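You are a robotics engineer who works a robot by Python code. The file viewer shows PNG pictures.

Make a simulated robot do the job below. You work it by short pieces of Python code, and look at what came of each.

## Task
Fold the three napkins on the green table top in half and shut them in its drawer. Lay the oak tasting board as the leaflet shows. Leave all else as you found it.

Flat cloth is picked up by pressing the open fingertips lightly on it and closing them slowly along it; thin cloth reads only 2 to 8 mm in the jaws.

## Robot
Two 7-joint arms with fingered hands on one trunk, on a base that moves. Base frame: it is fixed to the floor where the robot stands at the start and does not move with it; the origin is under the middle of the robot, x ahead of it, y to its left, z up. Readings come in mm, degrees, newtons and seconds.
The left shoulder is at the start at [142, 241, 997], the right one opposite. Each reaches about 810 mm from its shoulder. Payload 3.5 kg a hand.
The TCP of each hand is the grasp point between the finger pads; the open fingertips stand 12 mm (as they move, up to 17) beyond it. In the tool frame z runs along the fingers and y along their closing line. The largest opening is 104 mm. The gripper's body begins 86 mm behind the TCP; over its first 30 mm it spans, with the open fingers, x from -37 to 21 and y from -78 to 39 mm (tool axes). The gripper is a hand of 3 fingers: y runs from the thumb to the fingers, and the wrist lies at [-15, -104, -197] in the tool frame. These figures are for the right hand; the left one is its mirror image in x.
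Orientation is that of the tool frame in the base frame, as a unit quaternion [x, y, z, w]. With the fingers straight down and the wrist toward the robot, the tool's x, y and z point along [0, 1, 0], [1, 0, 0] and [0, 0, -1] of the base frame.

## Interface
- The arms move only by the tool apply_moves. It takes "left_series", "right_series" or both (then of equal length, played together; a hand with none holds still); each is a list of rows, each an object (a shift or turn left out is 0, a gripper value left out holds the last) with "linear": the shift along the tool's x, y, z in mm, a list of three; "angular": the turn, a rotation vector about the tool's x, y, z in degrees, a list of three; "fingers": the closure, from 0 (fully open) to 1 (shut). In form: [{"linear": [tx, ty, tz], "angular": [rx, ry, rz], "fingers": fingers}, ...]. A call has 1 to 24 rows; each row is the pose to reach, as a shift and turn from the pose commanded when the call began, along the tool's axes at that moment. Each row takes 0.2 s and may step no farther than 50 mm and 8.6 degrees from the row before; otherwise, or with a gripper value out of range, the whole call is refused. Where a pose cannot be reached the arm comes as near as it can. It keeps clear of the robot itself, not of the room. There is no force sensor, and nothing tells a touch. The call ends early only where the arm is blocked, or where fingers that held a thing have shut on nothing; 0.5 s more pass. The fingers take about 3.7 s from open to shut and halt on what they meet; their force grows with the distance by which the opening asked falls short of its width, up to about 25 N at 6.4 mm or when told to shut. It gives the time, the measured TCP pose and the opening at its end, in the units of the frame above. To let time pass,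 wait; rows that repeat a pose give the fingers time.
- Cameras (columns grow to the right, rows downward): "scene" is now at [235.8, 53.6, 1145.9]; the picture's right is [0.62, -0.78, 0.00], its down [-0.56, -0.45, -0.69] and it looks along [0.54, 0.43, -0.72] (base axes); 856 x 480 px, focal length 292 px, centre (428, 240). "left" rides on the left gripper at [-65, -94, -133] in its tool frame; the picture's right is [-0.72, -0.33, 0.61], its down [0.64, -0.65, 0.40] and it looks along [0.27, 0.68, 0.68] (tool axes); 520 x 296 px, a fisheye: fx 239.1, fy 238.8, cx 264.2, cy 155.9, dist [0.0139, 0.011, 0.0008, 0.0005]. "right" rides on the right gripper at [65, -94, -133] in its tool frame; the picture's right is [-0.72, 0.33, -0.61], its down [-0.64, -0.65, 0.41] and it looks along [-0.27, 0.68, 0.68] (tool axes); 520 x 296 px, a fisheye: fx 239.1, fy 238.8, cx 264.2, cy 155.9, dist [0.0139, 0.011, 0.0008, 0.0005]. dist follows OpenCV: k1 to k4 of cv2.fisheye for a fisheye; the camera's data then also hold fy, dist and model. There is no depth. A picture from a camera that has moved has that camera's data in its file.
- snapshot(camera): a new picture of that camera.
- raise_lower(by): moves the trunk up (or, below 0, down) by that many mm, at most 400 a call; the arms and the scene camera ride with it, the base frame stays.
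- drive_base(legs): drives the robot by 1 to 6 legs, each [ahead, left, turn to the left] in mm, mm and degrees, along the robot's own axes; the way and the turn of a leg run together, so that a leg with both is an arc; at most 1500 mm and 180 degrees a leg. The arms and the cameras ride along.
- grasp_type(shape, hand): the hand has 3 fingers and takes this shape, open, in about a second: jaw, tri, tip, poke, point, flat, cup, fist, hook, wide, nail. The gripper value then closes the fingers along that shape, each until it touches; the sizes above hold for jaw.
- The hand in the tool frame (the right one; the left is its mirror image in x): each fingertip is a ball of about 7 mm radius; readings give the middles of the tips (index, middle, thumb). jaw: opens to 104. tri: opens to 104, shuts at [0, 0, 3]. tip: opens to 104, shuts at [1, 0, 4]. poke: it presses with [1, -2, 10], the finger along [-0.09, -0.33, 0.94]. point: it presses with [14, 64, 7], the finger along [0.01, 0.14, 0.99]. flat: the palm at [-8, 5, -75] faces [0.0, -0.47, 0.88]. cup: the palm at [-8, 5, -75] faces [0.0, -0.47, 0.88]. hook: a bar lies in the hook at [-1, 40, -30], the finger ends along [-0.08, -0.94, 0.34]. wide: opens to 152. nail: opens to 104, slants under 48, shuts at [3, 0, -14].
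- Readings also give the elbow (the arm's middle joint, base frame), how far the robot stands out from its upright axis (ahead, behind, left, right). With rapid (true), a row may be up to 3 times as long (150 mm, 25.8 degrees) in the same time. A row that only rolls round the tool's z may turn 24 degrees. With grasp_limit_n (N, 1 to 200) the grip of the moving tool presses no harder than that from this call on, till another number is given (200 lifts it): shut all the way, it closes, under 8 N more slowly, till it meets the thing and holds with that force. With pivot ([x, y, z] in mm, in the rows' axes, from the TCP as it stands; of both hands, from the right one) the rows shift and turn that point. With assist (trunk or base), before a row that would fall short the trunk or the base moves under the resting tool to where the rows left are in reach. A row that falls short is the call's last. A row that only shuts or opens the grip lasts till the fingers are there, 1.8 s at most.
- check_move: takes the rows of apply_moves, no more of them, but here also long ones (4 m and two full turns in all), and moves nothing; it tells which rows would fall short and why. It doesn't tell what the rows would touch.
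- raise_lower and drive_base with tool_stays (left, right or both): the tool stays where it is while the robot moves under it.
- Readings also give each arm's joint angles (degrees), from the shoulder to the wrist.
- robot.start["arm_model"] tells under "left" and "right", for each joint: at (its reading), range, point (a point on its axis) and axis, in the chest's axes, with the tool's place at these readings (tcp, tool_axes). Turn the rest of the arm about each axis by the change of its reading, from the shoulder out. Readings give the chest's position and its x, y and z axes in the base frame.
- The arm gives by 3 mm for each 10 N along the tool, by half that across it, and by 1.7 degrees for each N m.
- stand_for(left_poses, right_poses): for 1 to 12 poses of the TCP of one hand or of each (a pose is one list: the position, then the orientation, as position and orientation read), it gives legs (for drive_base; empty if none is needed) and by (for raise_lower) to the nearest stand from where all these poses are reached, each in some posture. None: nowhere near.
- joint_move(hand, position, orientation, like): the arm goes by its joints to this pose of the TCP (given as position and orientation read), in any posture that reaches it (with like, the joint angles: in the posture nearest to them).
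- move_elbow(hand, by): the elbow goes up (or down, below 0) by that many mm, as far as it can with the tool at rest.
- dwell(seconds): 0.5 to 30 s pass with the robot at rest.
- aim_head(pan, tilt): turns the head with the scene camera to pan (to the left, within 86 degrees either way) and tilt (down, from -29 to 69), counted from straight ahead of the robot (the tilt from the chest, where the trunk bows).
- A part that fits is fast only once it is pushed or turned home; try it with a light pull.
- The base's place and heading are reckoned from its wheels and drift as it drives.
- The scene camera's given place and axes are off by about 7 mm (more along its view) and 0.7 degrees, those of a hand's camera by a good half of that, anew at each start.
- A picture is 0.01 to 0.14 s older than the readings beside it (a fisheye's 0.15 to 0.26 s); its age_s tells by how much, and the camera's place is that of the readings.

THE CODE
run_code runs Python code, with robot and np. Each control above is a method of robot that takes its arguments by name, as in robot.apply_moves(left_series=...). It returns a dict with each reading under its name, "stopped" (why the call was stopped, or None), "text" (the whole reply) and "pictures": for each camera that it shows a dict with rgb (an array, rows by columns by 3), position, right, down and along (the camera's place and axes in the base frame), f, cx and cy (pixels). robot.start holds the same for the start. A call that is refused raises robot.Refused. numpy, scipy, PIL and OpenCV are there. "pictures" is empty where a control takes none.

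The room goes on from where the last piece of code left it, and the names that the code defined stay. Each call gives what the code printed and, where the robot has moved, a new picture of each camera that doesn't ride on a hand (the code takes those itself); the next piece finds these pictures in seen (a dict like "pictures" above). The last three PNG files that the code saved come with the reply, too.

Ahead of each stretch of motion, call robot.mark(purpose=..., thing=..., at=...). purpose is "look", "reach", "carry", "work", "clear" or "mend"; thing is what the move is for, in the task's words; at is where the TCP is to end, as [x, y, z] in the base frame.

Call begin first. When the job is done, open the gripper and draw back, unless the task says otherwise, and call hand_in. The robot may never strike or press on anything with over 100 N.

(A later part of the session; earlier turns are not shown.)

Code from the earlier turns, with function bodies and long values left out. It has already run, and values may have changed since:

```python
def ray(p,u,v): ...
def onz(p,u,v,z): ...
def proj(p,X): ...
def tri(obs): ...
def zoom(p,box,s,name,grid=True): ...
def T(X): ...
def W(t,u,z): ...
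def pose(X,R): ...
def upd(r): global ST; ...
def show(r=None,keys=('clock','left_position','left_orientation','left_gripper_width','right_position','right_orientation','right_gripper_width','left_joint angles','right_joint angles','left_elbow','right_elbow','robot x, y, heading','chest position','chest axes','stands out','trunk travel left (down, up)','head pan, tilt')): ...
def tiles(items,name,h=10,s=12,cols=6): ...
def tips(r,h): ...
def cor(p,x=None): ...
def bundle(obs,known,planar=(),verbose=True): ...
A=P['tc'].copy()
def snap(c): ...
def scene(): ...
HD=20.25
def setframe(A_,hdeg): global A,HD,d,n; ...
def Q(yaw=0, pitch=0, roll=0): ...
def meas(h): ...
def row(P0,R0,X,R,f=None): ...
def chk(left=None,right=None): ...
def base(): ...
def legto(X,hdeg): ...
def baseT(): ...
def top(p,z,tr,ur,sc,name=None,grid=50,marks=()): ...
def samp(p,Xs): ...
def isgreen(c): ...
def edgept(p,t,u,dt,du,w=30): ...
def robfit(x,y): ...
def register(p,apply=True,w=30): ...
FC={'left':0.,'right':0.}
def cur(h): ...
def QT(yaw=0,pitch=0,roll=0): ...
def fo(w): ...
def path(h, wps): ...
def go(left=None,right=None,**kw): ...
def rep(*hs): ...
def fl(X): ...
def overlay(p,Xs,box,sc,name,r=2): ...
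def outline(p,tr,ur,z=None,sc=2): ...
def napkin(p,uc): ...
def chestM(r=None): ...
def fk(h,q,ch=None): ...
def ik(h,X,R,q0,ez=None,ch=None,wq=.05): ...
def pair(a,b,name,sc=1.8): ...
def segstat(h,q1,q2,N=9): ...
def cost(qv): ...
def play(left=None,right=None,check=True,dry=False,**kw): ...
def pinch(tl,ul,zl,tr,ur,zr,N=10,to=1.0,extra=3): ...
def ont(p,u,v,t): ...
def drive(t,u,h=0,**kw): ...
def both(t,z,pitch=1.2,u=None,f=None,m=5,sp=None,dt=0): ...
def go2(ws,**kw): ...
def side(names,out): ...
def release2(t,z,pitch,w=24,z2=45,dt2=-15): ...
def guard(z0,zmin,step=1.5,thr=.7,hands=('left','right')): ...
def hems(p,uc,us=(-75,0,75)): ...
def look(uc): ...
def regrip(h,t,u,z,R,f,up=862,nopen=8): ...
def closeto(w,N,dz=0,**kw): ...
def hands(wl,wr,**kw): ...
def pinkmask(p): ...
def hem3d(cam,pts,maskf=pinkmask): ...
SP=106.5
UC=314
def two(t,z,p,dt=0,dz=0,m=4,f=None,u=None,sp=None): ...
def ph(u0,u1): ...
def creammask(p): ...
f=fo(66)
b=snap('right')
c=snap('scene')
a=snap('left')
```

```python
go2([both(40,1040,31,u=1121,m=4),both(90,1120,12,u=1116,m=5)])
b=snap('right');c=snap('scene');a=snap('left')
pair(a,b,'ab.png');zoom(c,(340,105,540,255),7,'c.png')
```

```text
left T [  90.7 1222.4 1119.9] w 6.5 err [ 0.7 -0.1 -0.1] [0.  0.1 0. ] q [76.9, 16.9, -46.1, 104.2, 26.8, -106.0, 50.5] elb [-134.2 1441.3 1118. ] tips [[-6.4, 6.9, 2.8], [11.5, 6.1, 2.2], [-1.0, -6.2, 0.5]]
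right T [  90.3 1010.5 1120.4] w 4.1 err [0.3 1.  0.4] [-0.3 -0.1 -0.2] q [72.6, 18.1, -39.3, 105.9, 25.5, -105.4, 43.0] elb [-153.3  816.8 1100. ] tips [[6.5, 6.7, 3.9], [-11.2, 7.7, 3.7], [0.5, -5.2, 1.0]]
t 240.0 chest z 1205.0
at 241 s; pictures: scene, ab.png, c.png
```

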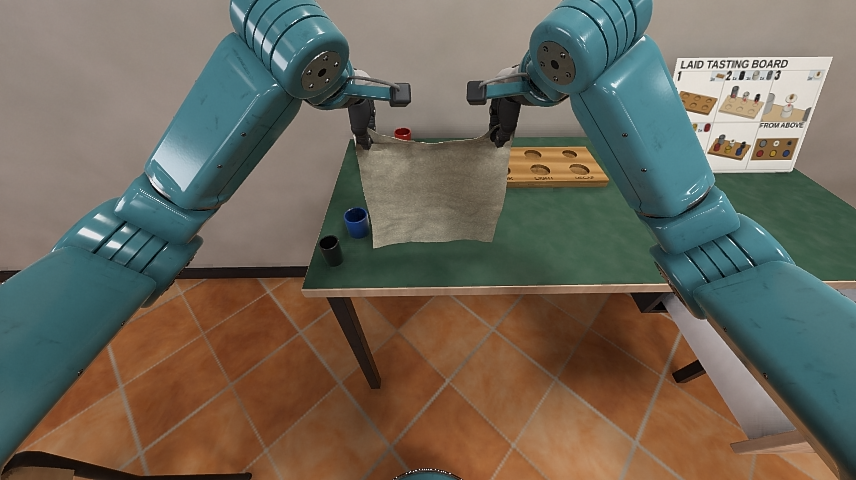

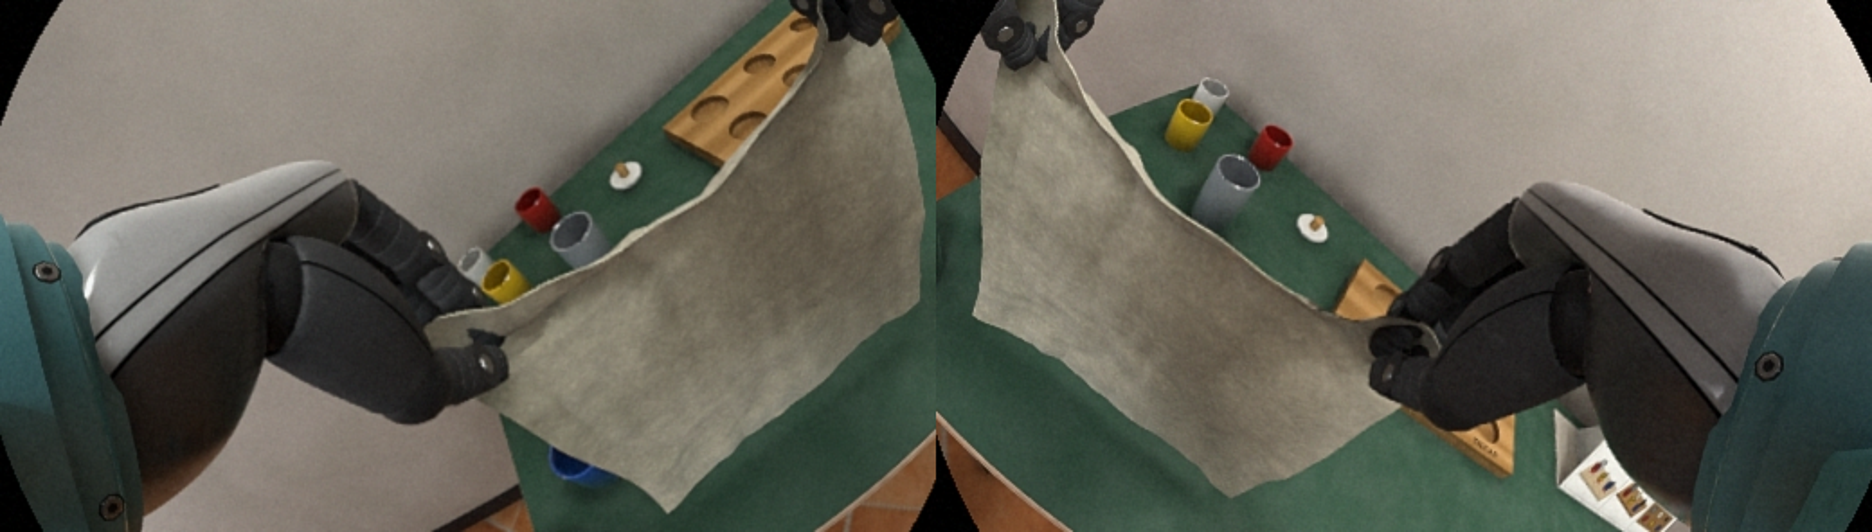

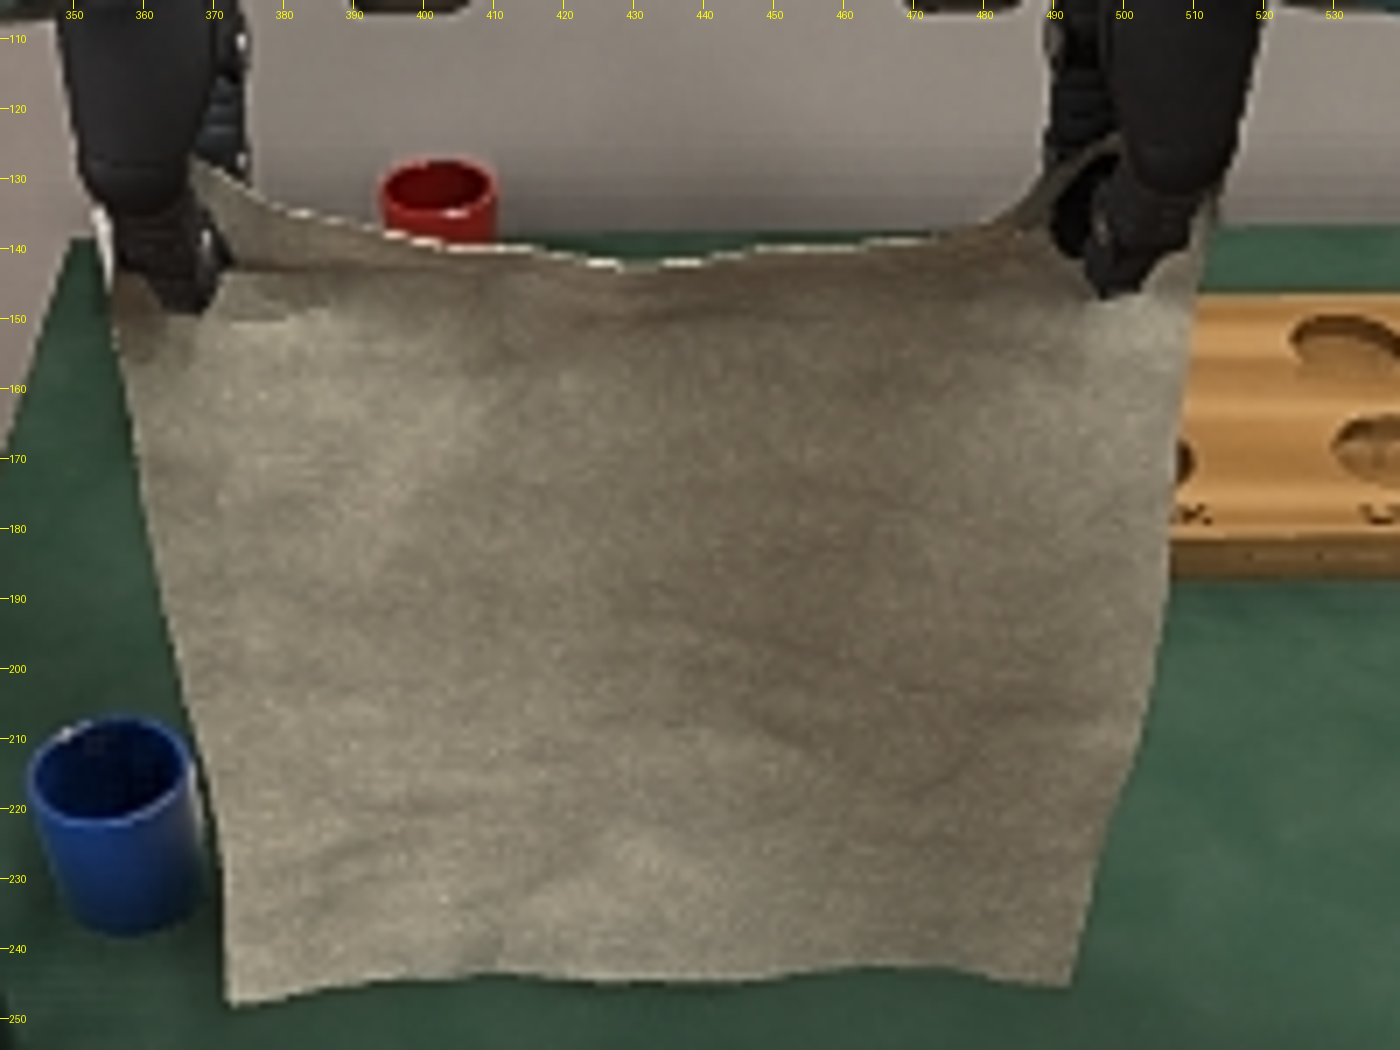

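```python
CUPPICS=(a,b,c,A.copy(),HD)
for obs in [[(c,372,248.5),(a,371,286),(b,20,175)],[(c,492.5,245.5),(a,511,167),(b,164,277)]]:
    X,e=tri(obs);print(T(X),e)
robot.mark(purpose='carry',thing='cream napkin',at=fl(W(-72,UC+SP,1120)))
drive(-650,328)
c=snap('scene');register(c);rep()
```

```text
[  68.8 1243.9  880.1] [array([0.6, 0.6]), array([ 0.5, -0.2]), array([-0.5, -1.7])]
[ 81.5 983.  874. ] [array([ 0.3, -0.7]), array([-4. , -3.4]), array([-2.9,  5. ])]
leg [-154.4 -812.2    0.9] base [-653.   341.6   -1.1]
reg: dt 1.1 dH 0.08 n 67/67 du 7.7 [9.  1.7] 34 20
reg: dt 0.1 dH 0.00 n 66/66 du 0.0 [ 1.4 -6. ] 34 18
base [-653.7  334.9   -1.2]
left T [ -74.1  417.1 1119.8] w 6.5  q [76.8, 17.1, -46.0, 104.4, 26.7, -105.9, 50.6] elb [-298.8  636.6 1118. ] tips [[-6.4, 6.9, 2.8], [11.5, 6.1, 2.2], [-1.0, -6.2, 0.5]]
right T [ -74.4  204.6 1120.2] w 4.1  q [72.8, 18.0, -39.2, 105.6, 25.8, -105.6, 42.9] elb [-317.    11.3 1101. ] tips [[6.5, 6.7, 3.9], [-11.2, 7.7, 3.7], [0.5, -5.2, 1.0]]
t 245.6 chest z 1205.0
at 246 s; pictures: scene
```

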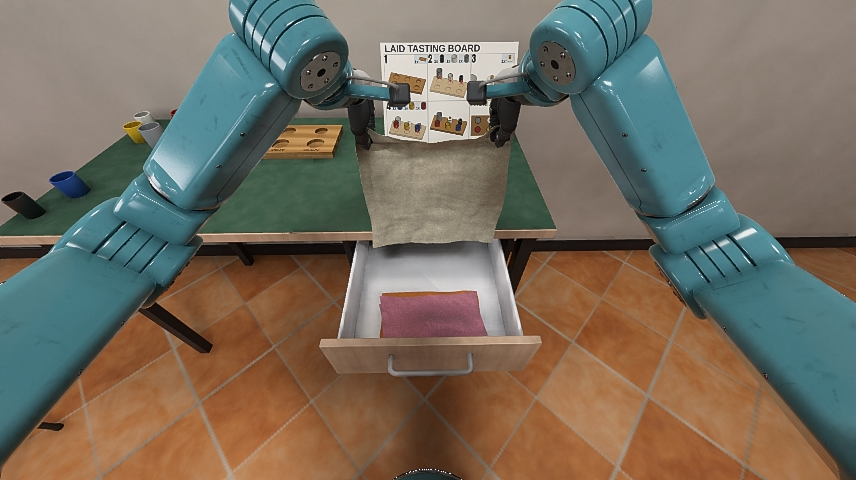

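```python
SP=108
robot.mark(purpose='work',thing='cream napkin',at=fl(W(-68,UC+SP,945)))
go2([two(-68,945,4,0,0,m=8,u=315)])
b=snap('right');c=snap('scene');a=snap('left')
pair(a,b,'ab.png');zoom(c,(330,190,530,350),6,'c.png')
```

```text
left T [-68.1 422.7 945.1] w 6.5 err [-0.1 -0.3  0.1] [-0.3 -0.1  0.1] q [59.8, 20.4, -52.3, 98.2, 20.9, -89.4, 52.3] elb [-340.2  651.6 1039. ] tips [[-6.4, 6.9, 2.8], [11.1, 5.3, 2.1], [-1.0, -6.2, 0.5]]
right T [-68.2 207.3 944.8] w 4.1 err [-0.2  0.3 -0.2] [-0.   0.  -0.1] q [55.4, 19.5, -44.6, 98.4, 19.2, -89.1, 43.9] elb [-362.7    5.6 1023. ] tips [[6.5, 6.7, 3.9], [-11.2, 7.7, 3.7], [0.5, -5.2, 1.0]]
t 248.1 chest z 1204.7
at 248 s; pictures: scene, ab.png, c.png
```

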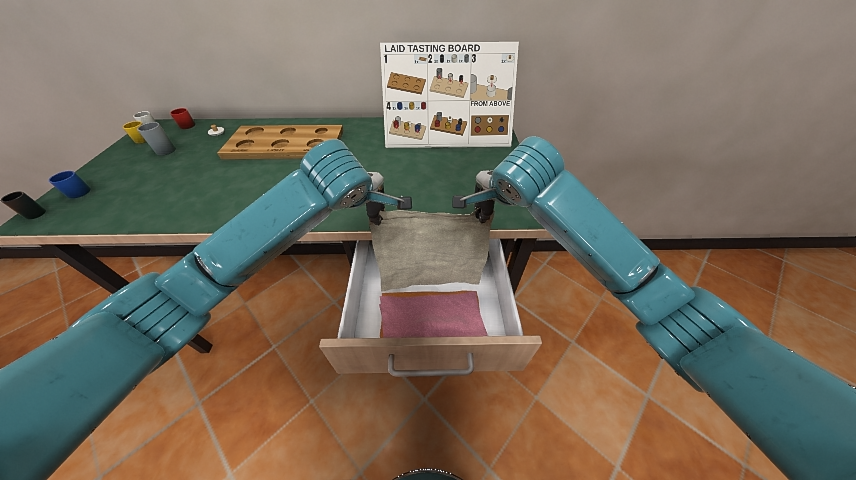

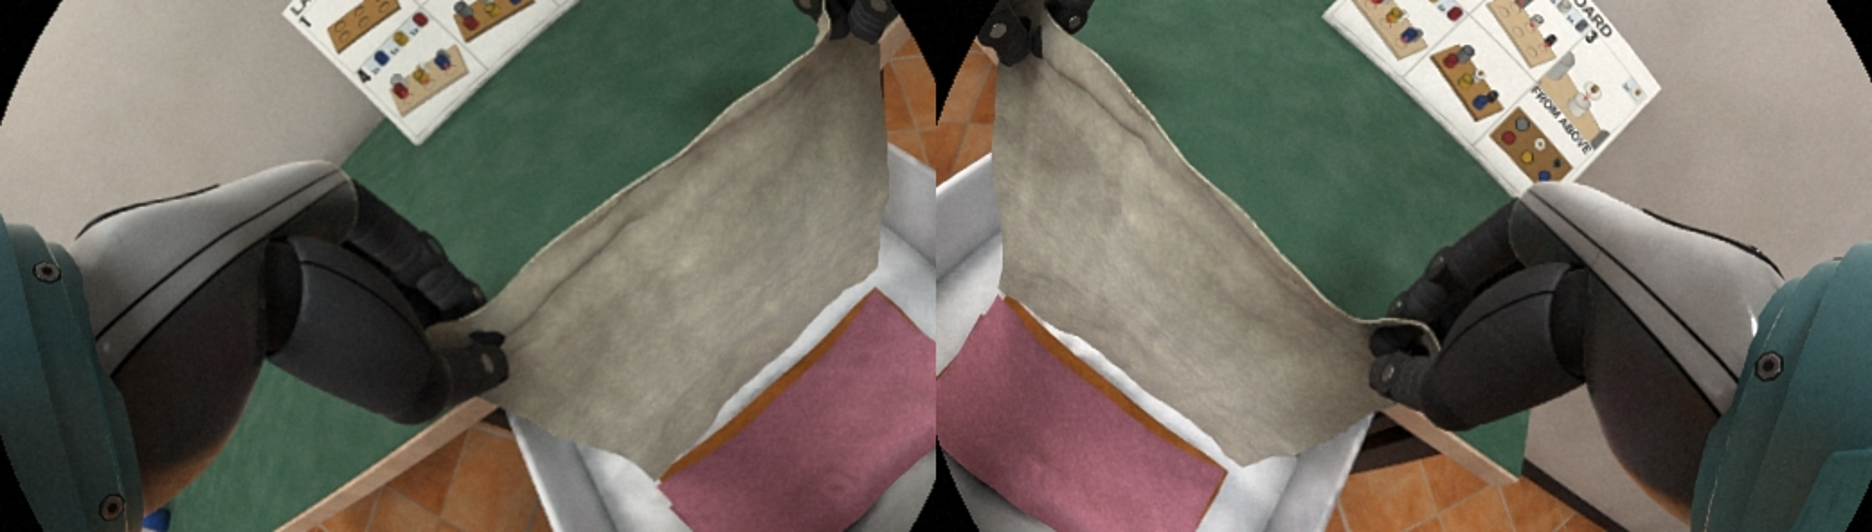

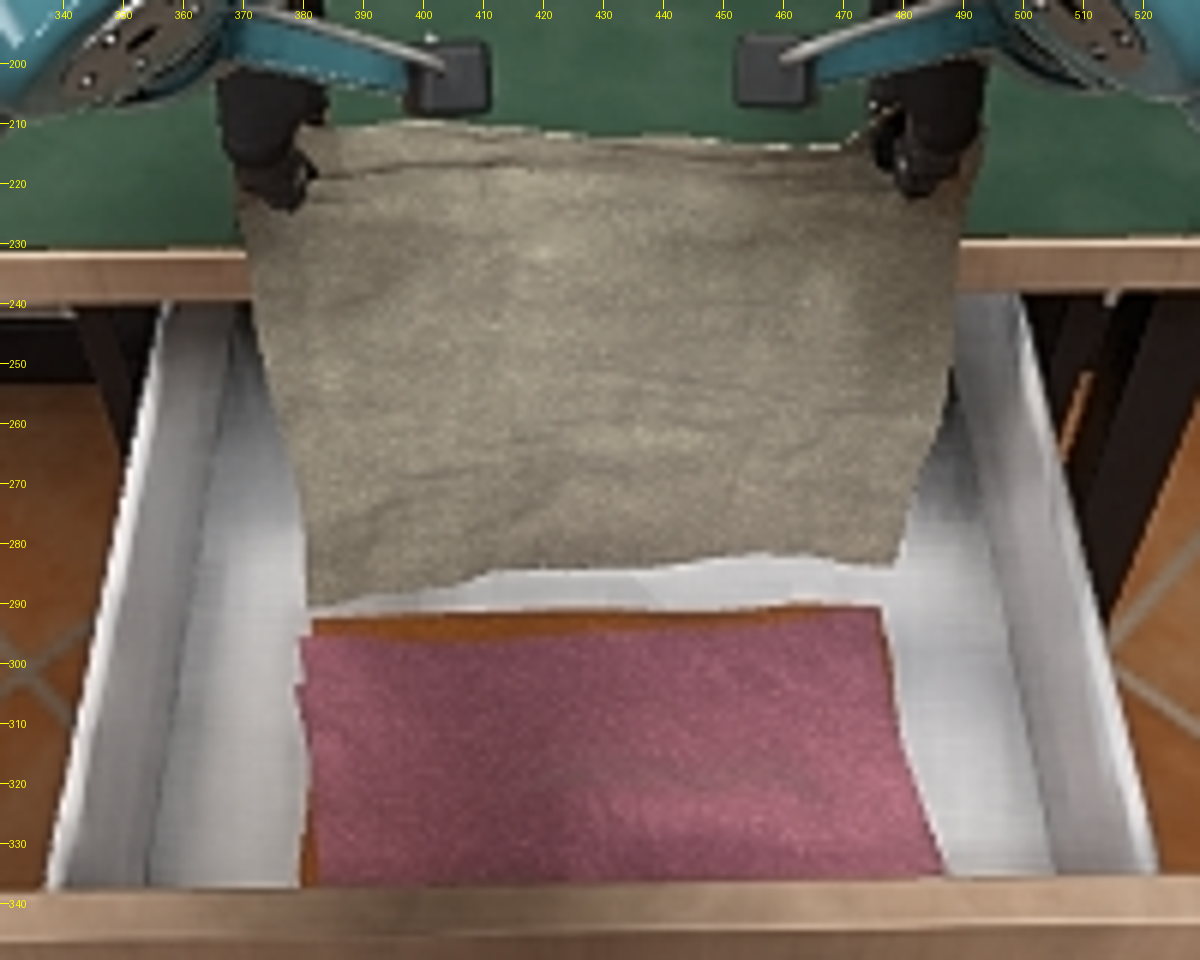

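```python
for obs in [[(c,380.5,290.5),(a,365,267),(b,35,160)],[(c,478.5,284),(a,488,148),(b,170,258)]]:
    X,e=tri(obs);print(T(X),e)
for obs in [[(c,379.5,295.5),(a,366,268),(b,35,165)],[(c,476,290.5),(a,487,160),(b,162,262)]]:
    X,e=tri(obs);print('stack',T(X),e)
```

```text
[-92.8 440.  710.6] [array([0.7, 0.3]), array([-0.8,  0.3]), array([-0.1, -0.5])]
[-73.6 186.2 706.5] [array([-0.1, -0.1]), array([-0.4, -0. ]), array([0.1, 0.6])]
stack [-91.1 445.8 684.1] [array([0.8, 0.2]), array([-0.5,  1.4]), array([ 0.7, -1.1])]
stack [-80.  190.6 683.6] [array([-0. ,  0.2]), array([ 0.2, -0.5]), array([-0.3, -0.3])]
at 248 s; pictures: none, as the robot has not moved
```

```python
robot.mark(purpose='work',thing='cream napkin',at=fl(W(-220,UC+SP,812)))
go2([two(-84,936,4,-4,0,m=2,u=316),two(-90,919,4,-4,0,m=2,u=316),two(-128,906,6,-2,0,m=3,u=316),two(-170,866,3,0,0,m=4,u=316),two(-220,812,-14,0,0,m=5,u=316)])
b=snap('right');c=snap('scene');a=snap('left')
pair(a,b,'ab.png');top(a,689,(-260,-30),(130,500),3,'ta.png');top(b,689,(-260,-30),(130,500),3,'tb.png')
```

```text
left T [-220.1  423.8  812.1] w 6.5 err [-0.1 -0.2  0.1] [0.3 0.1 0. ] q [41.1, 25.2, -57.0, 110.2, 22.5, -94.7, 60.3] elb [-411.   676.2  975. ] tips [[-6.4, 6.9, 2.8], [11.1, 5.3, 2.1], [-1.0, -6.2, 0.5]]
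right T [-220.2  208.   811.6] w 4.1 err [-0.2  0.  -0.4] [ 0.1  0.1 -0.1] q [36.1, 25.7, -49.7, 111.1, 21.2, -94.0, 52.2] elb [-441.9  -22.1  965. ] tips [[6.5, 6.7, 3.9], [-11.2, 7.7, 3.7], [-0.4, -4.4, 1.3]]
t 251.9 chest z 1204.9
at 252 s; pictures: scene, ab.png, ta.png, tb.png
```

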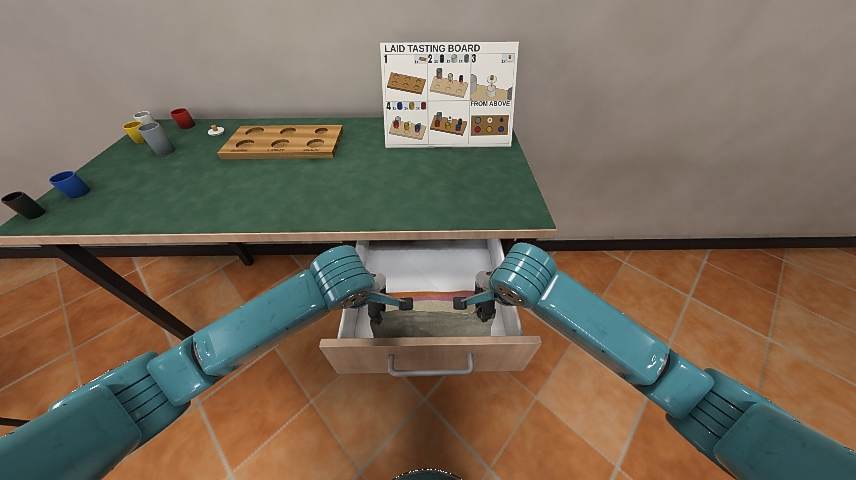

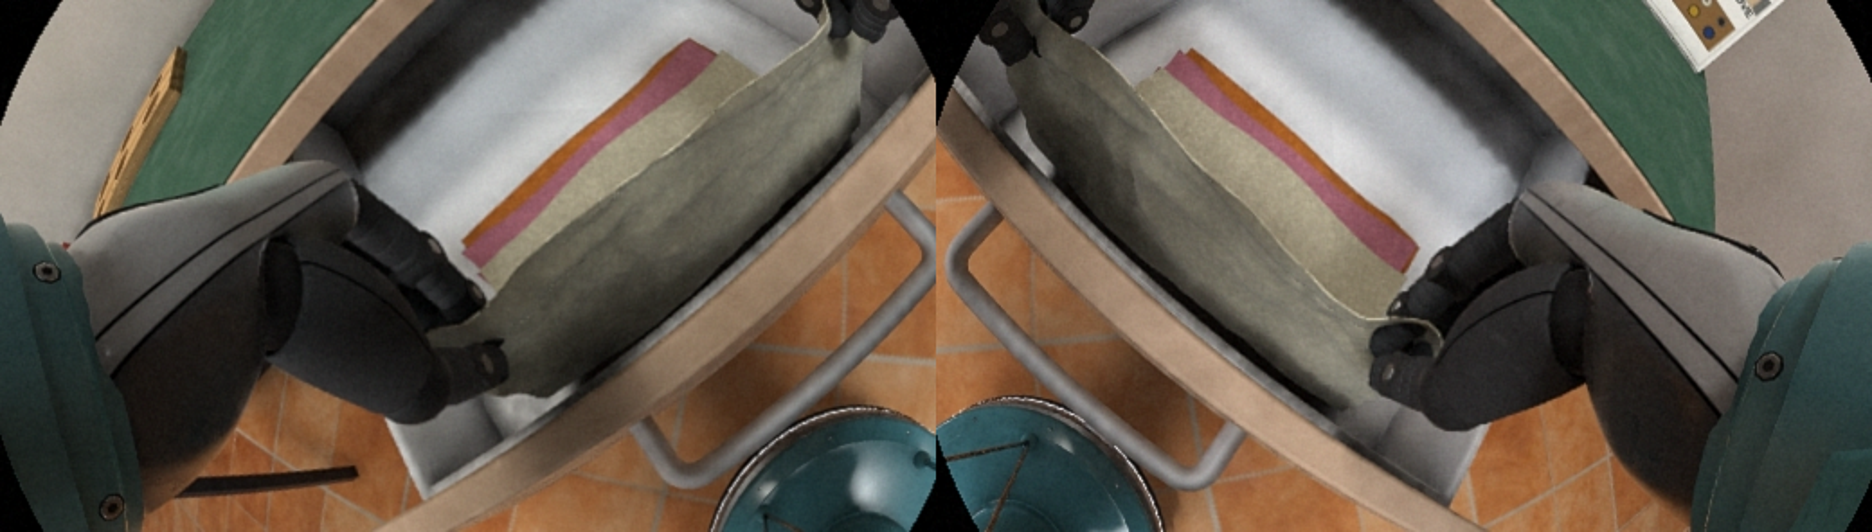

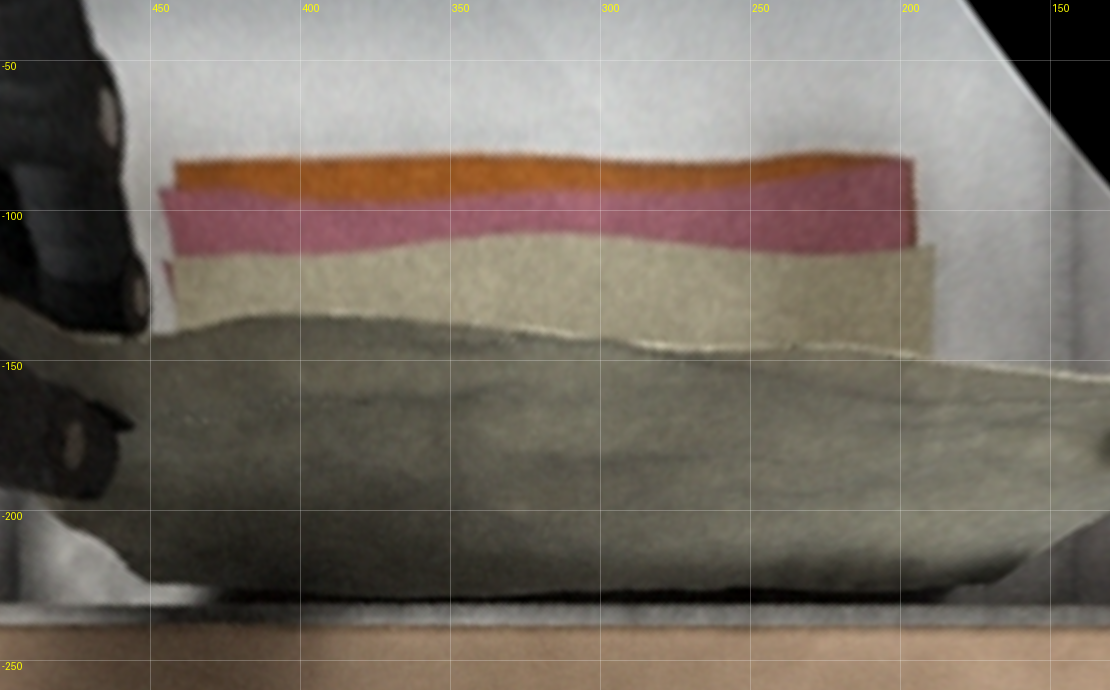

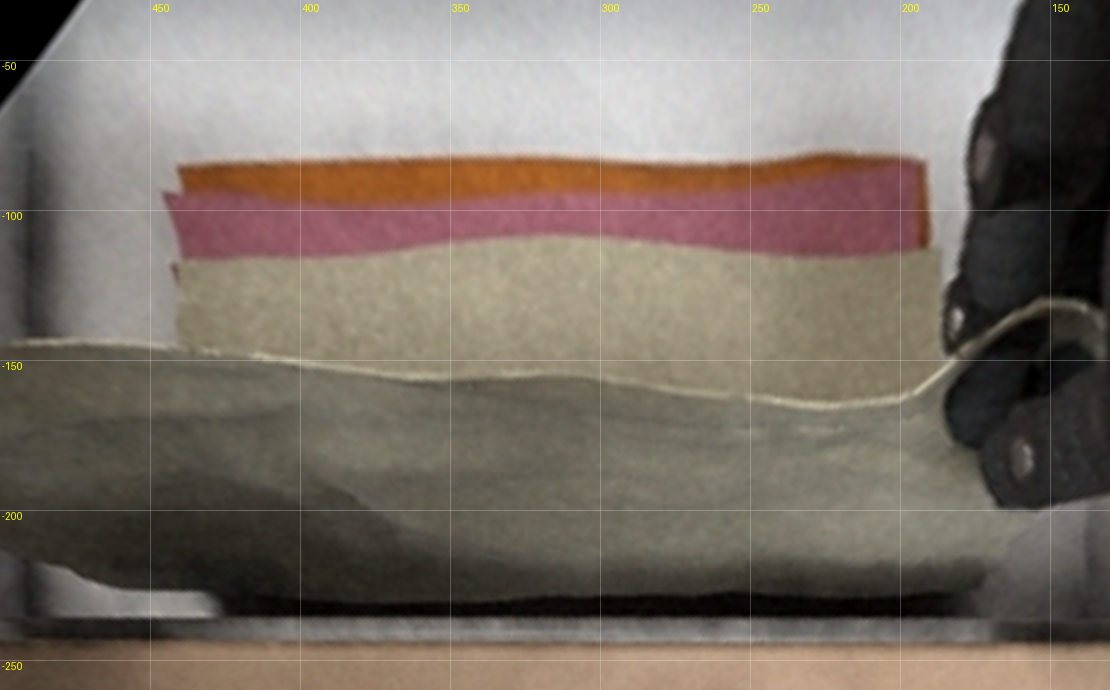

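```python
robot.mark(purpose='work',thing='cream napkin',at=fl(W(-139,422,712)))
SP=107
ws=[two(-195,798,-20,m=2,u=315),two(-160,770,-26,m=3,u=315),two(-142,737,-30,m=3,u=314.5),two(-139,712,-30,m=3,u=314.5)]
go2(ws)
b=snap('right');c=snap('scene');a=snap('left')
pair(a,b,'ab.png');top(a,694,(-260,-30),(130,500),3,'ta.png');top(b,694,(-260,-30),(130,500),3,'tb.png')
```

```text
left T [-138.8  421.7  712.2] w 6.5 err [0.2 0.2 0.2] [-0.1  0.   0. ] q [51.6, 7.5, -54.2, 54.3, 34.5, -76.1, 37.5] elb [-360.   585.3  998. ] tips [[-6.4, 6.9, 2.8], [10.5, 6.9, 2.5], [-1.0, -6.2, 0.5]]
right T [-138.7  207.6  711.8] w 4.1 err [ 0.3  0.1 -0.2] [ 0.  -0.  -0.1] q [49.8, 8.0, -48.4, 54.4, 31.7, -76.9, 31.2] elb [-373.4   66.9  993. ] tips [[6.5, 6.7, 3.9], [-11.2, 7.7, 3.7], [-0.4, -4.4, 1.3]]
t 254.4 chest z 1204.8
at 255 s; pictures: scene, ab.png, ta.png, tb.png
```

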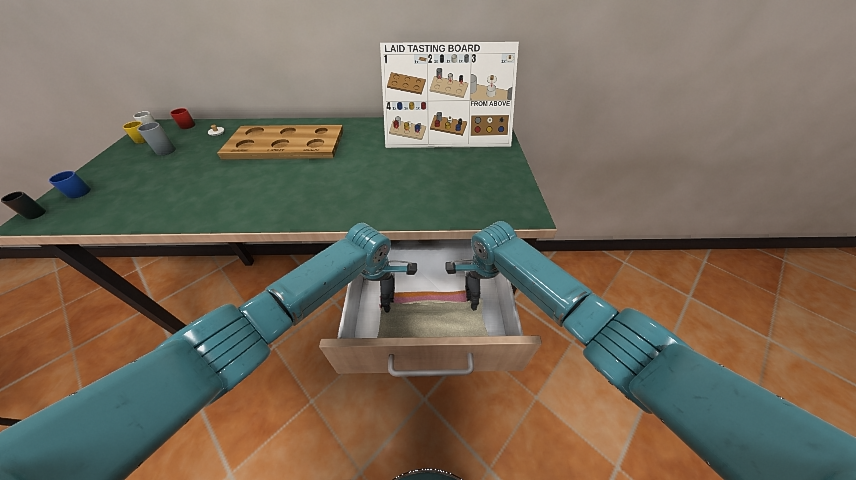

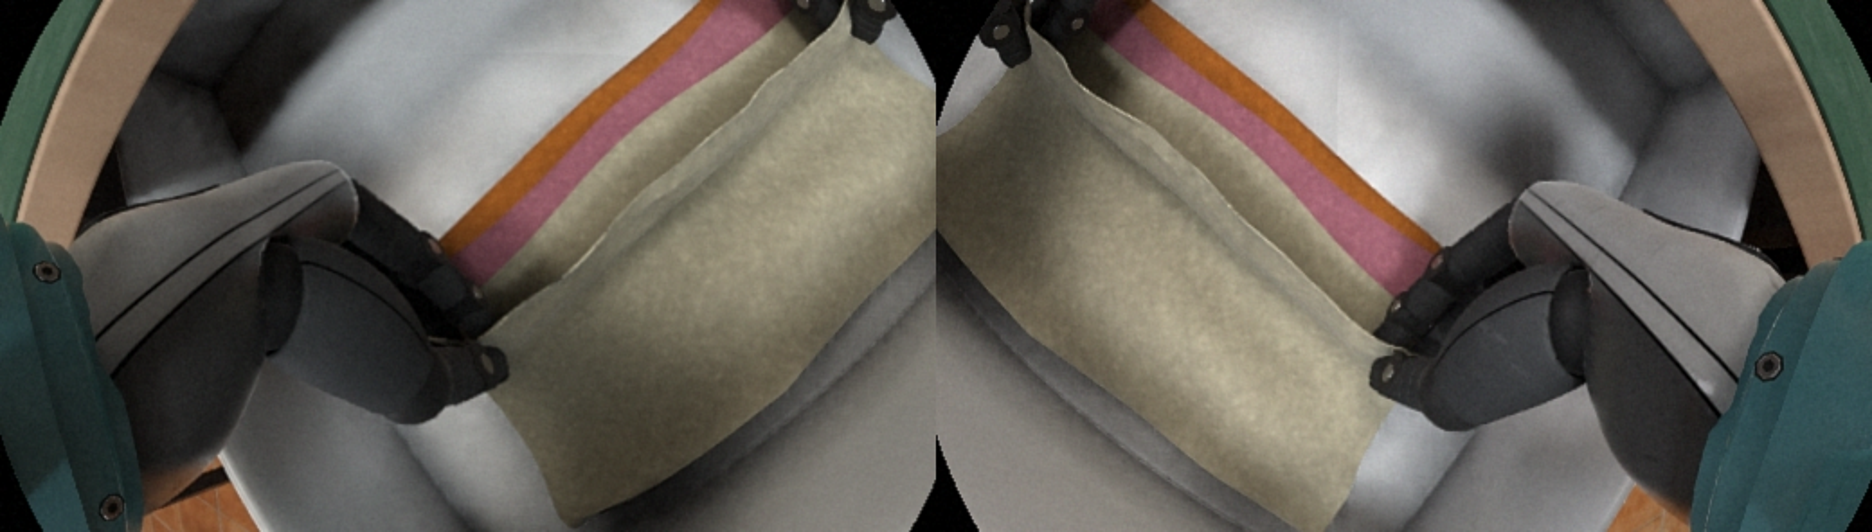

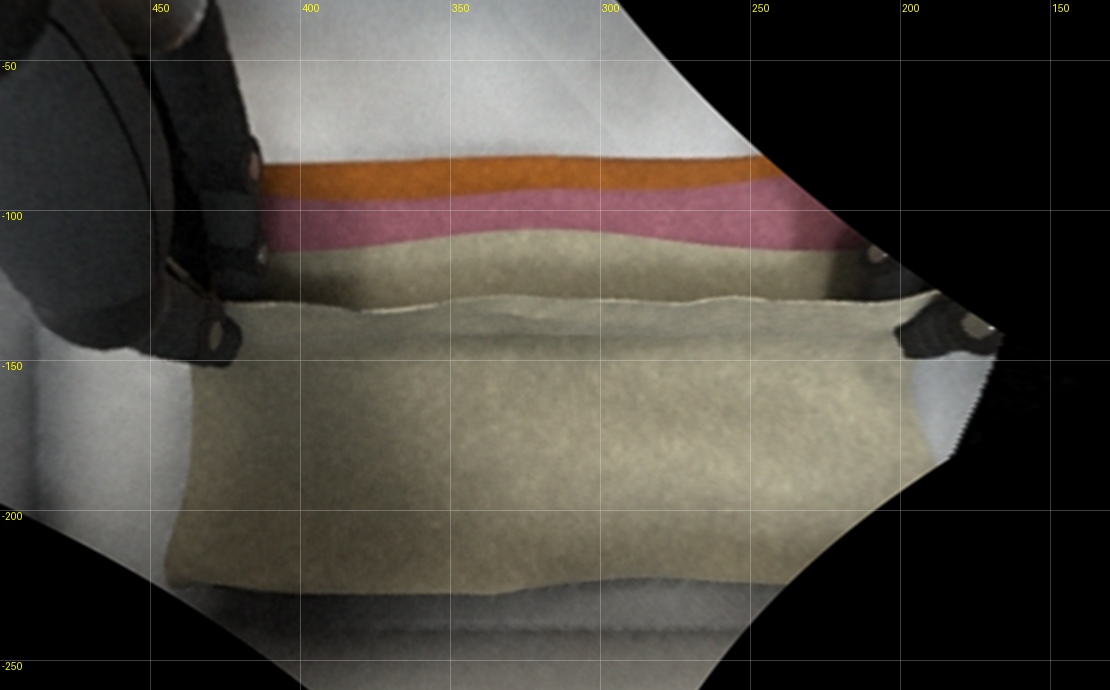

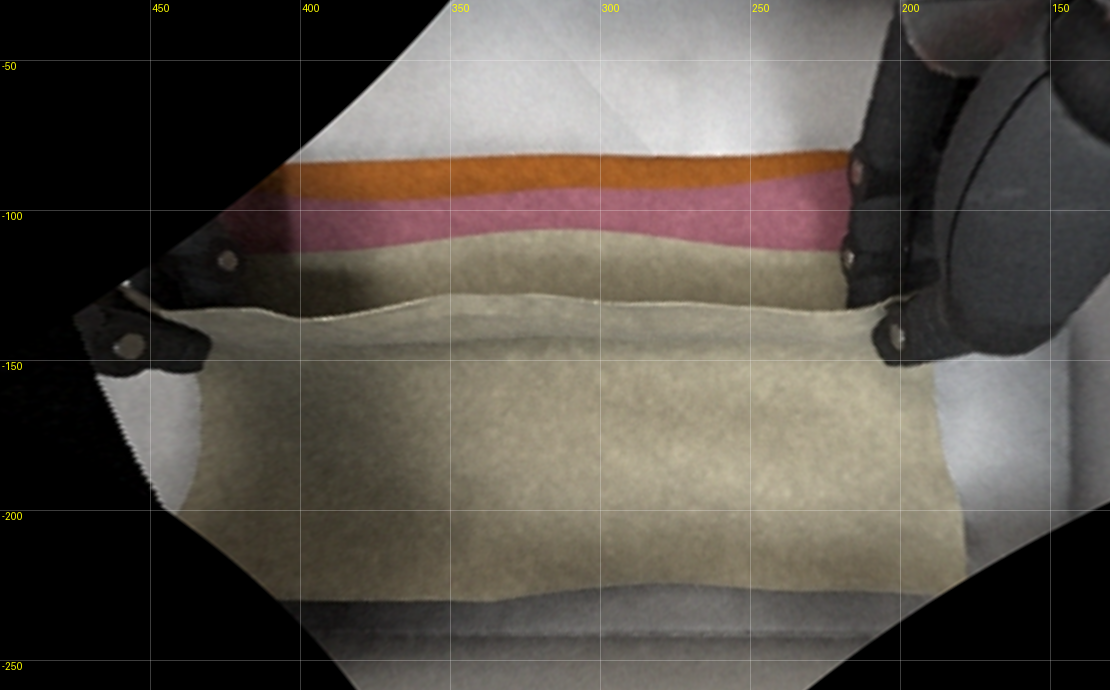

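```python
robot.mark(purpose='clear',thing='cream napkin',at=fl(W(-130,440,890)))
f=fo(26)
w=two(-139,712,-30,u=314.5)
try: play(left=[(w[0][0],w[0][1],f)]*4,right=[(w[1][0],w[1][1],f)]*4,check=False)
except Exception as e: print('EXC',e)
FC['left']=FC['right']=f
go2([two(-113,720,-20,u=314.5,m=3),two(-112,770,-8,u=314.5,m=3)])
b=snap('right');c=snap('scene');a=snap('left')
pair(a,b,'ab.png');top(a,694,(-260,-30),(130,500),3,'ta.png');top(b,694,(-260,-30),(130,500),3,'tb.png')
```

```text
left T [-138.9  421.4  712.5] w 27.4 err [ 0.1 -0.1  0.5] [-0.1  0.   0. ] q [51.6, 7.5, -54.2, 54.5, 34.5, -76.1, 37.6] elb [-360.   585.3  997. ] tips [[-5.8, 20.6, 4.1], [11.4, 19.4, 4.2], [-0.6, -21.3, 3.2]]
right T [-138.6  207.5  712.2] w 25.0 err [ 0.4 -0.   0.2] [ 0.   0.  -0.1] q [49.8, 8.1, -48.4, 54.6, 31.7, -76.9, 31.3] elb [-373.8   66.   992. ] tips [[6.2, 19.9, 4.3], [-10.2, 20.2, 4.2], [0.9, -20.1, 3.0]]
t 256.4 chest z 1204.9
left T [-112.8  421.3  770.2] w 27.5 err [-0.8 -0.2  0.2] [ 0.1 -0.2  0.2] q [47.2, 18.3, -57.5, 83.1, 19.6, -74.6, 52.8] elb [-381.3  640.9  986. ] tips [[-5.8, 20.6, 4.1], [11.4, 19.4, 4.2], [-0.6, -21.3, 3.2]]
right T [-112.4  207.   769.9] w 25.0 err [-0.4 -0.5 -0.1] [ 0.1 -0.1 -0.1] q [43.7, 18.4, -50.7, 83.5, 18.3, -74.3, 45.0] elb [-404.2   14.2  977. ] tips [[6.2, 19.9, 4.3], [-10.2, 20.2, 4.2], [0.5, -20.9, 3.4]]
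t 258.1 chest z 1204.8
at 258 s; pictures: scene, ab.png, ta.png, tb.png
```

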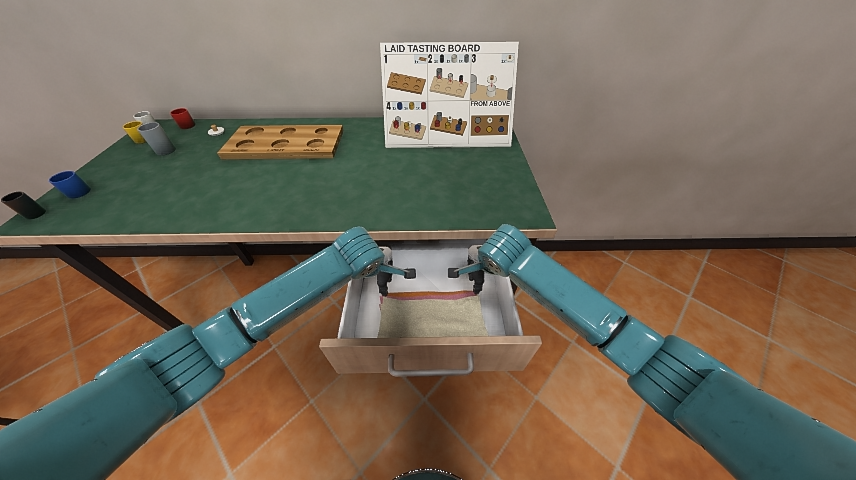

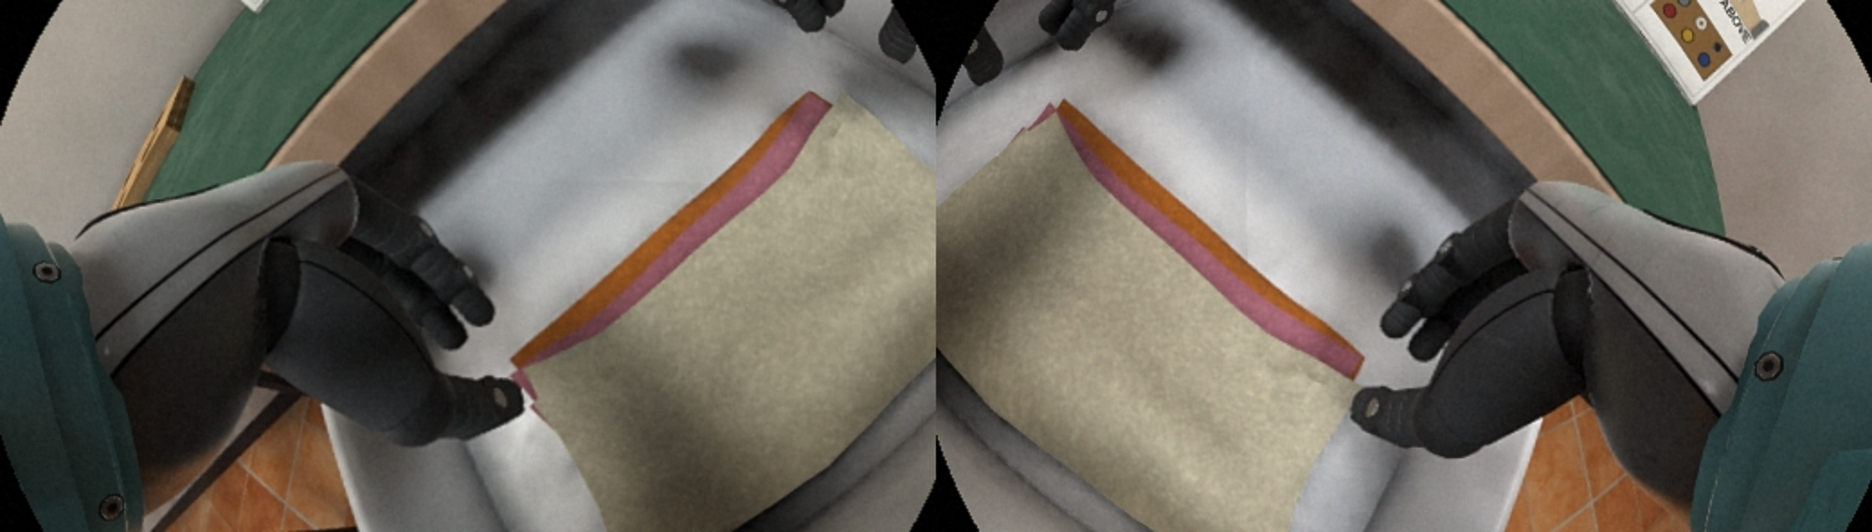

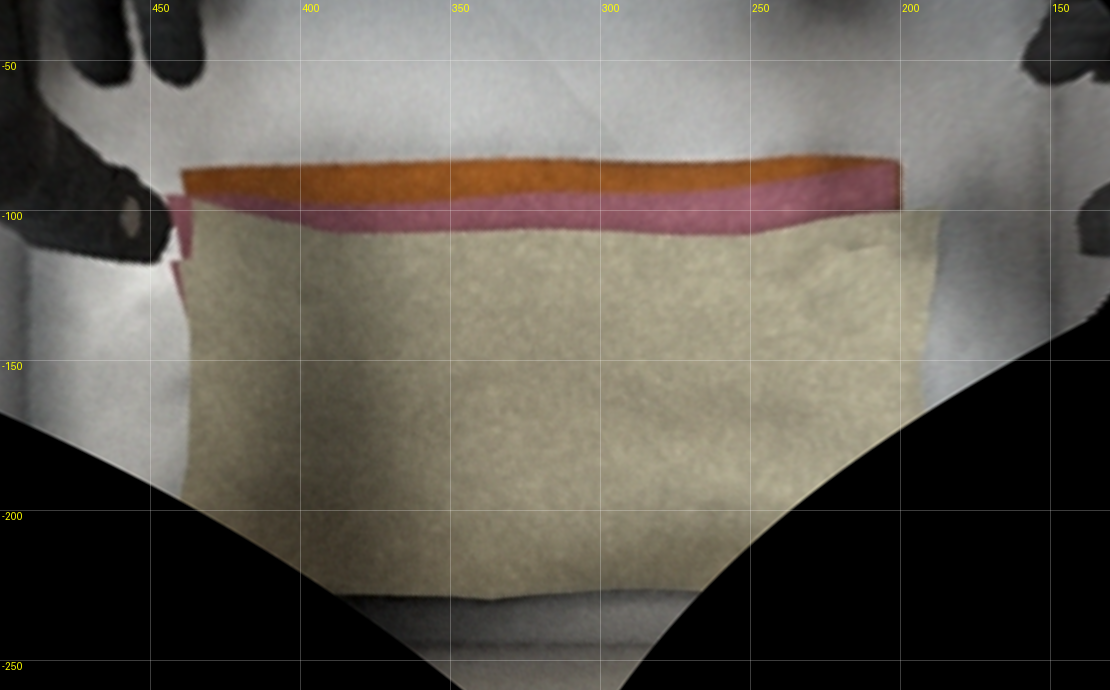

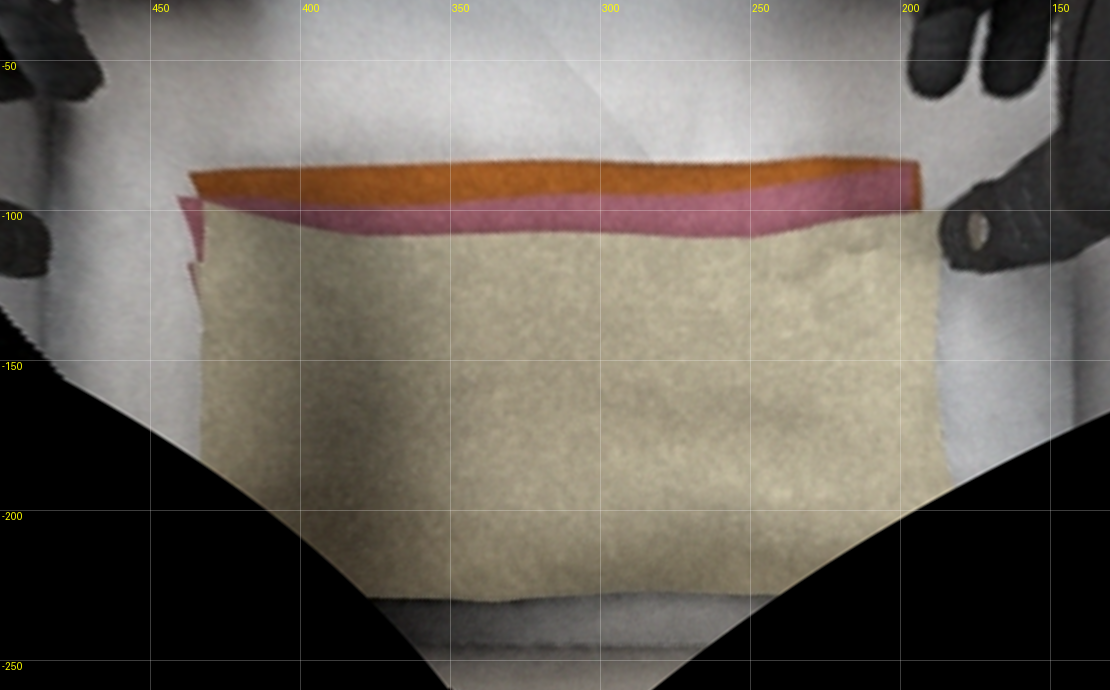

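```python
robot.mark(purpose='clear',thing='cream napkin',at=fl(W(-130,470,950)))
hands([(-120,430,850,2,None,3),(-120,480,950,14,None,4)],[(-125,200,850,12,None,3),(-170,135,885,40,fo(32),4)])
robot.mark(purpose='reach',thing='drawer',at=fl(W(-306,290,752)))
drive(-665,495)
c=snap('scene');register(c);rep()
top(c,755.5,(-380,0),(60,580),2.4,'t.png')
```

```text
right rows 7 max step 33.9 9.2
EXC step too long
left T [-112.8  421.3  770.2] w 27.5 err [-0.8 -0.2  0.2] [ 0.1 -0.2  0.2] q [47.2, 18.3, -57.5, 83.1, 19.6, -74.6, 52.8] elb [-381.3  640.9  986. ] tips [[-5.8, 20.6, 4.1], [11.4, 19.4, 4.2], [-0.6, -21.3, 3.2]]
right T [-112.4  207.   769.9] w 25.0 err [-0.4 -0.5 -0.1] [ 0.1 -0.1 -0.1] q [43.7, 18.4, -50.7, 83.5, 18.3, -74.3, 45.0] elb [-404.2   14.2  977. ] tips [[6.2, 19.9, 4.3], [-10.2, 20.2, 4.2], [0.5, -20.9, 3.4]]
t 258.1 chest z 1204.8
STOPPED stopped in leg 1: the robot was blocked; the commanded pose is now the measured one
leg [-13.  160.1   1.2] base [-656.1  425.7   -0.4]
reg: dt 0.1 dH -0.06 n 123/123 du -2.7 [-1.4 -6.6] 34 23
reg: dt -0.0 dH -0.00 n 123/123 du 0.1 [ 1.3 -3.6] 34 22
base [-656.7  427.6   -0.4]
left T [-124.4  486.6  774.3] w 22.5  q [47.8, 15.8, -58.0, 82.2, 21.8, -72.2, 49.3] elb [-388.   723.9  986. ] tips [[-5.5, 11.9, 2.3], [10.3, 18.9, 3.2], [-2.3, -7.8, 0.4]]
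right T [-117.8  306.6  770. ] w 25.0  q [43.8, 18.3, -50.7, 83.5, 18.4, -74.4, 44.9] elb [-407.4  111.1  977. ] tips [[6.2, 19.9, 4.3], [-10.2, 20.2, 4.2], [0.5, -20.9, 3.4]]
t 264.4 chest z 1204.8
at 264 s; pictures: scene, t.png
```

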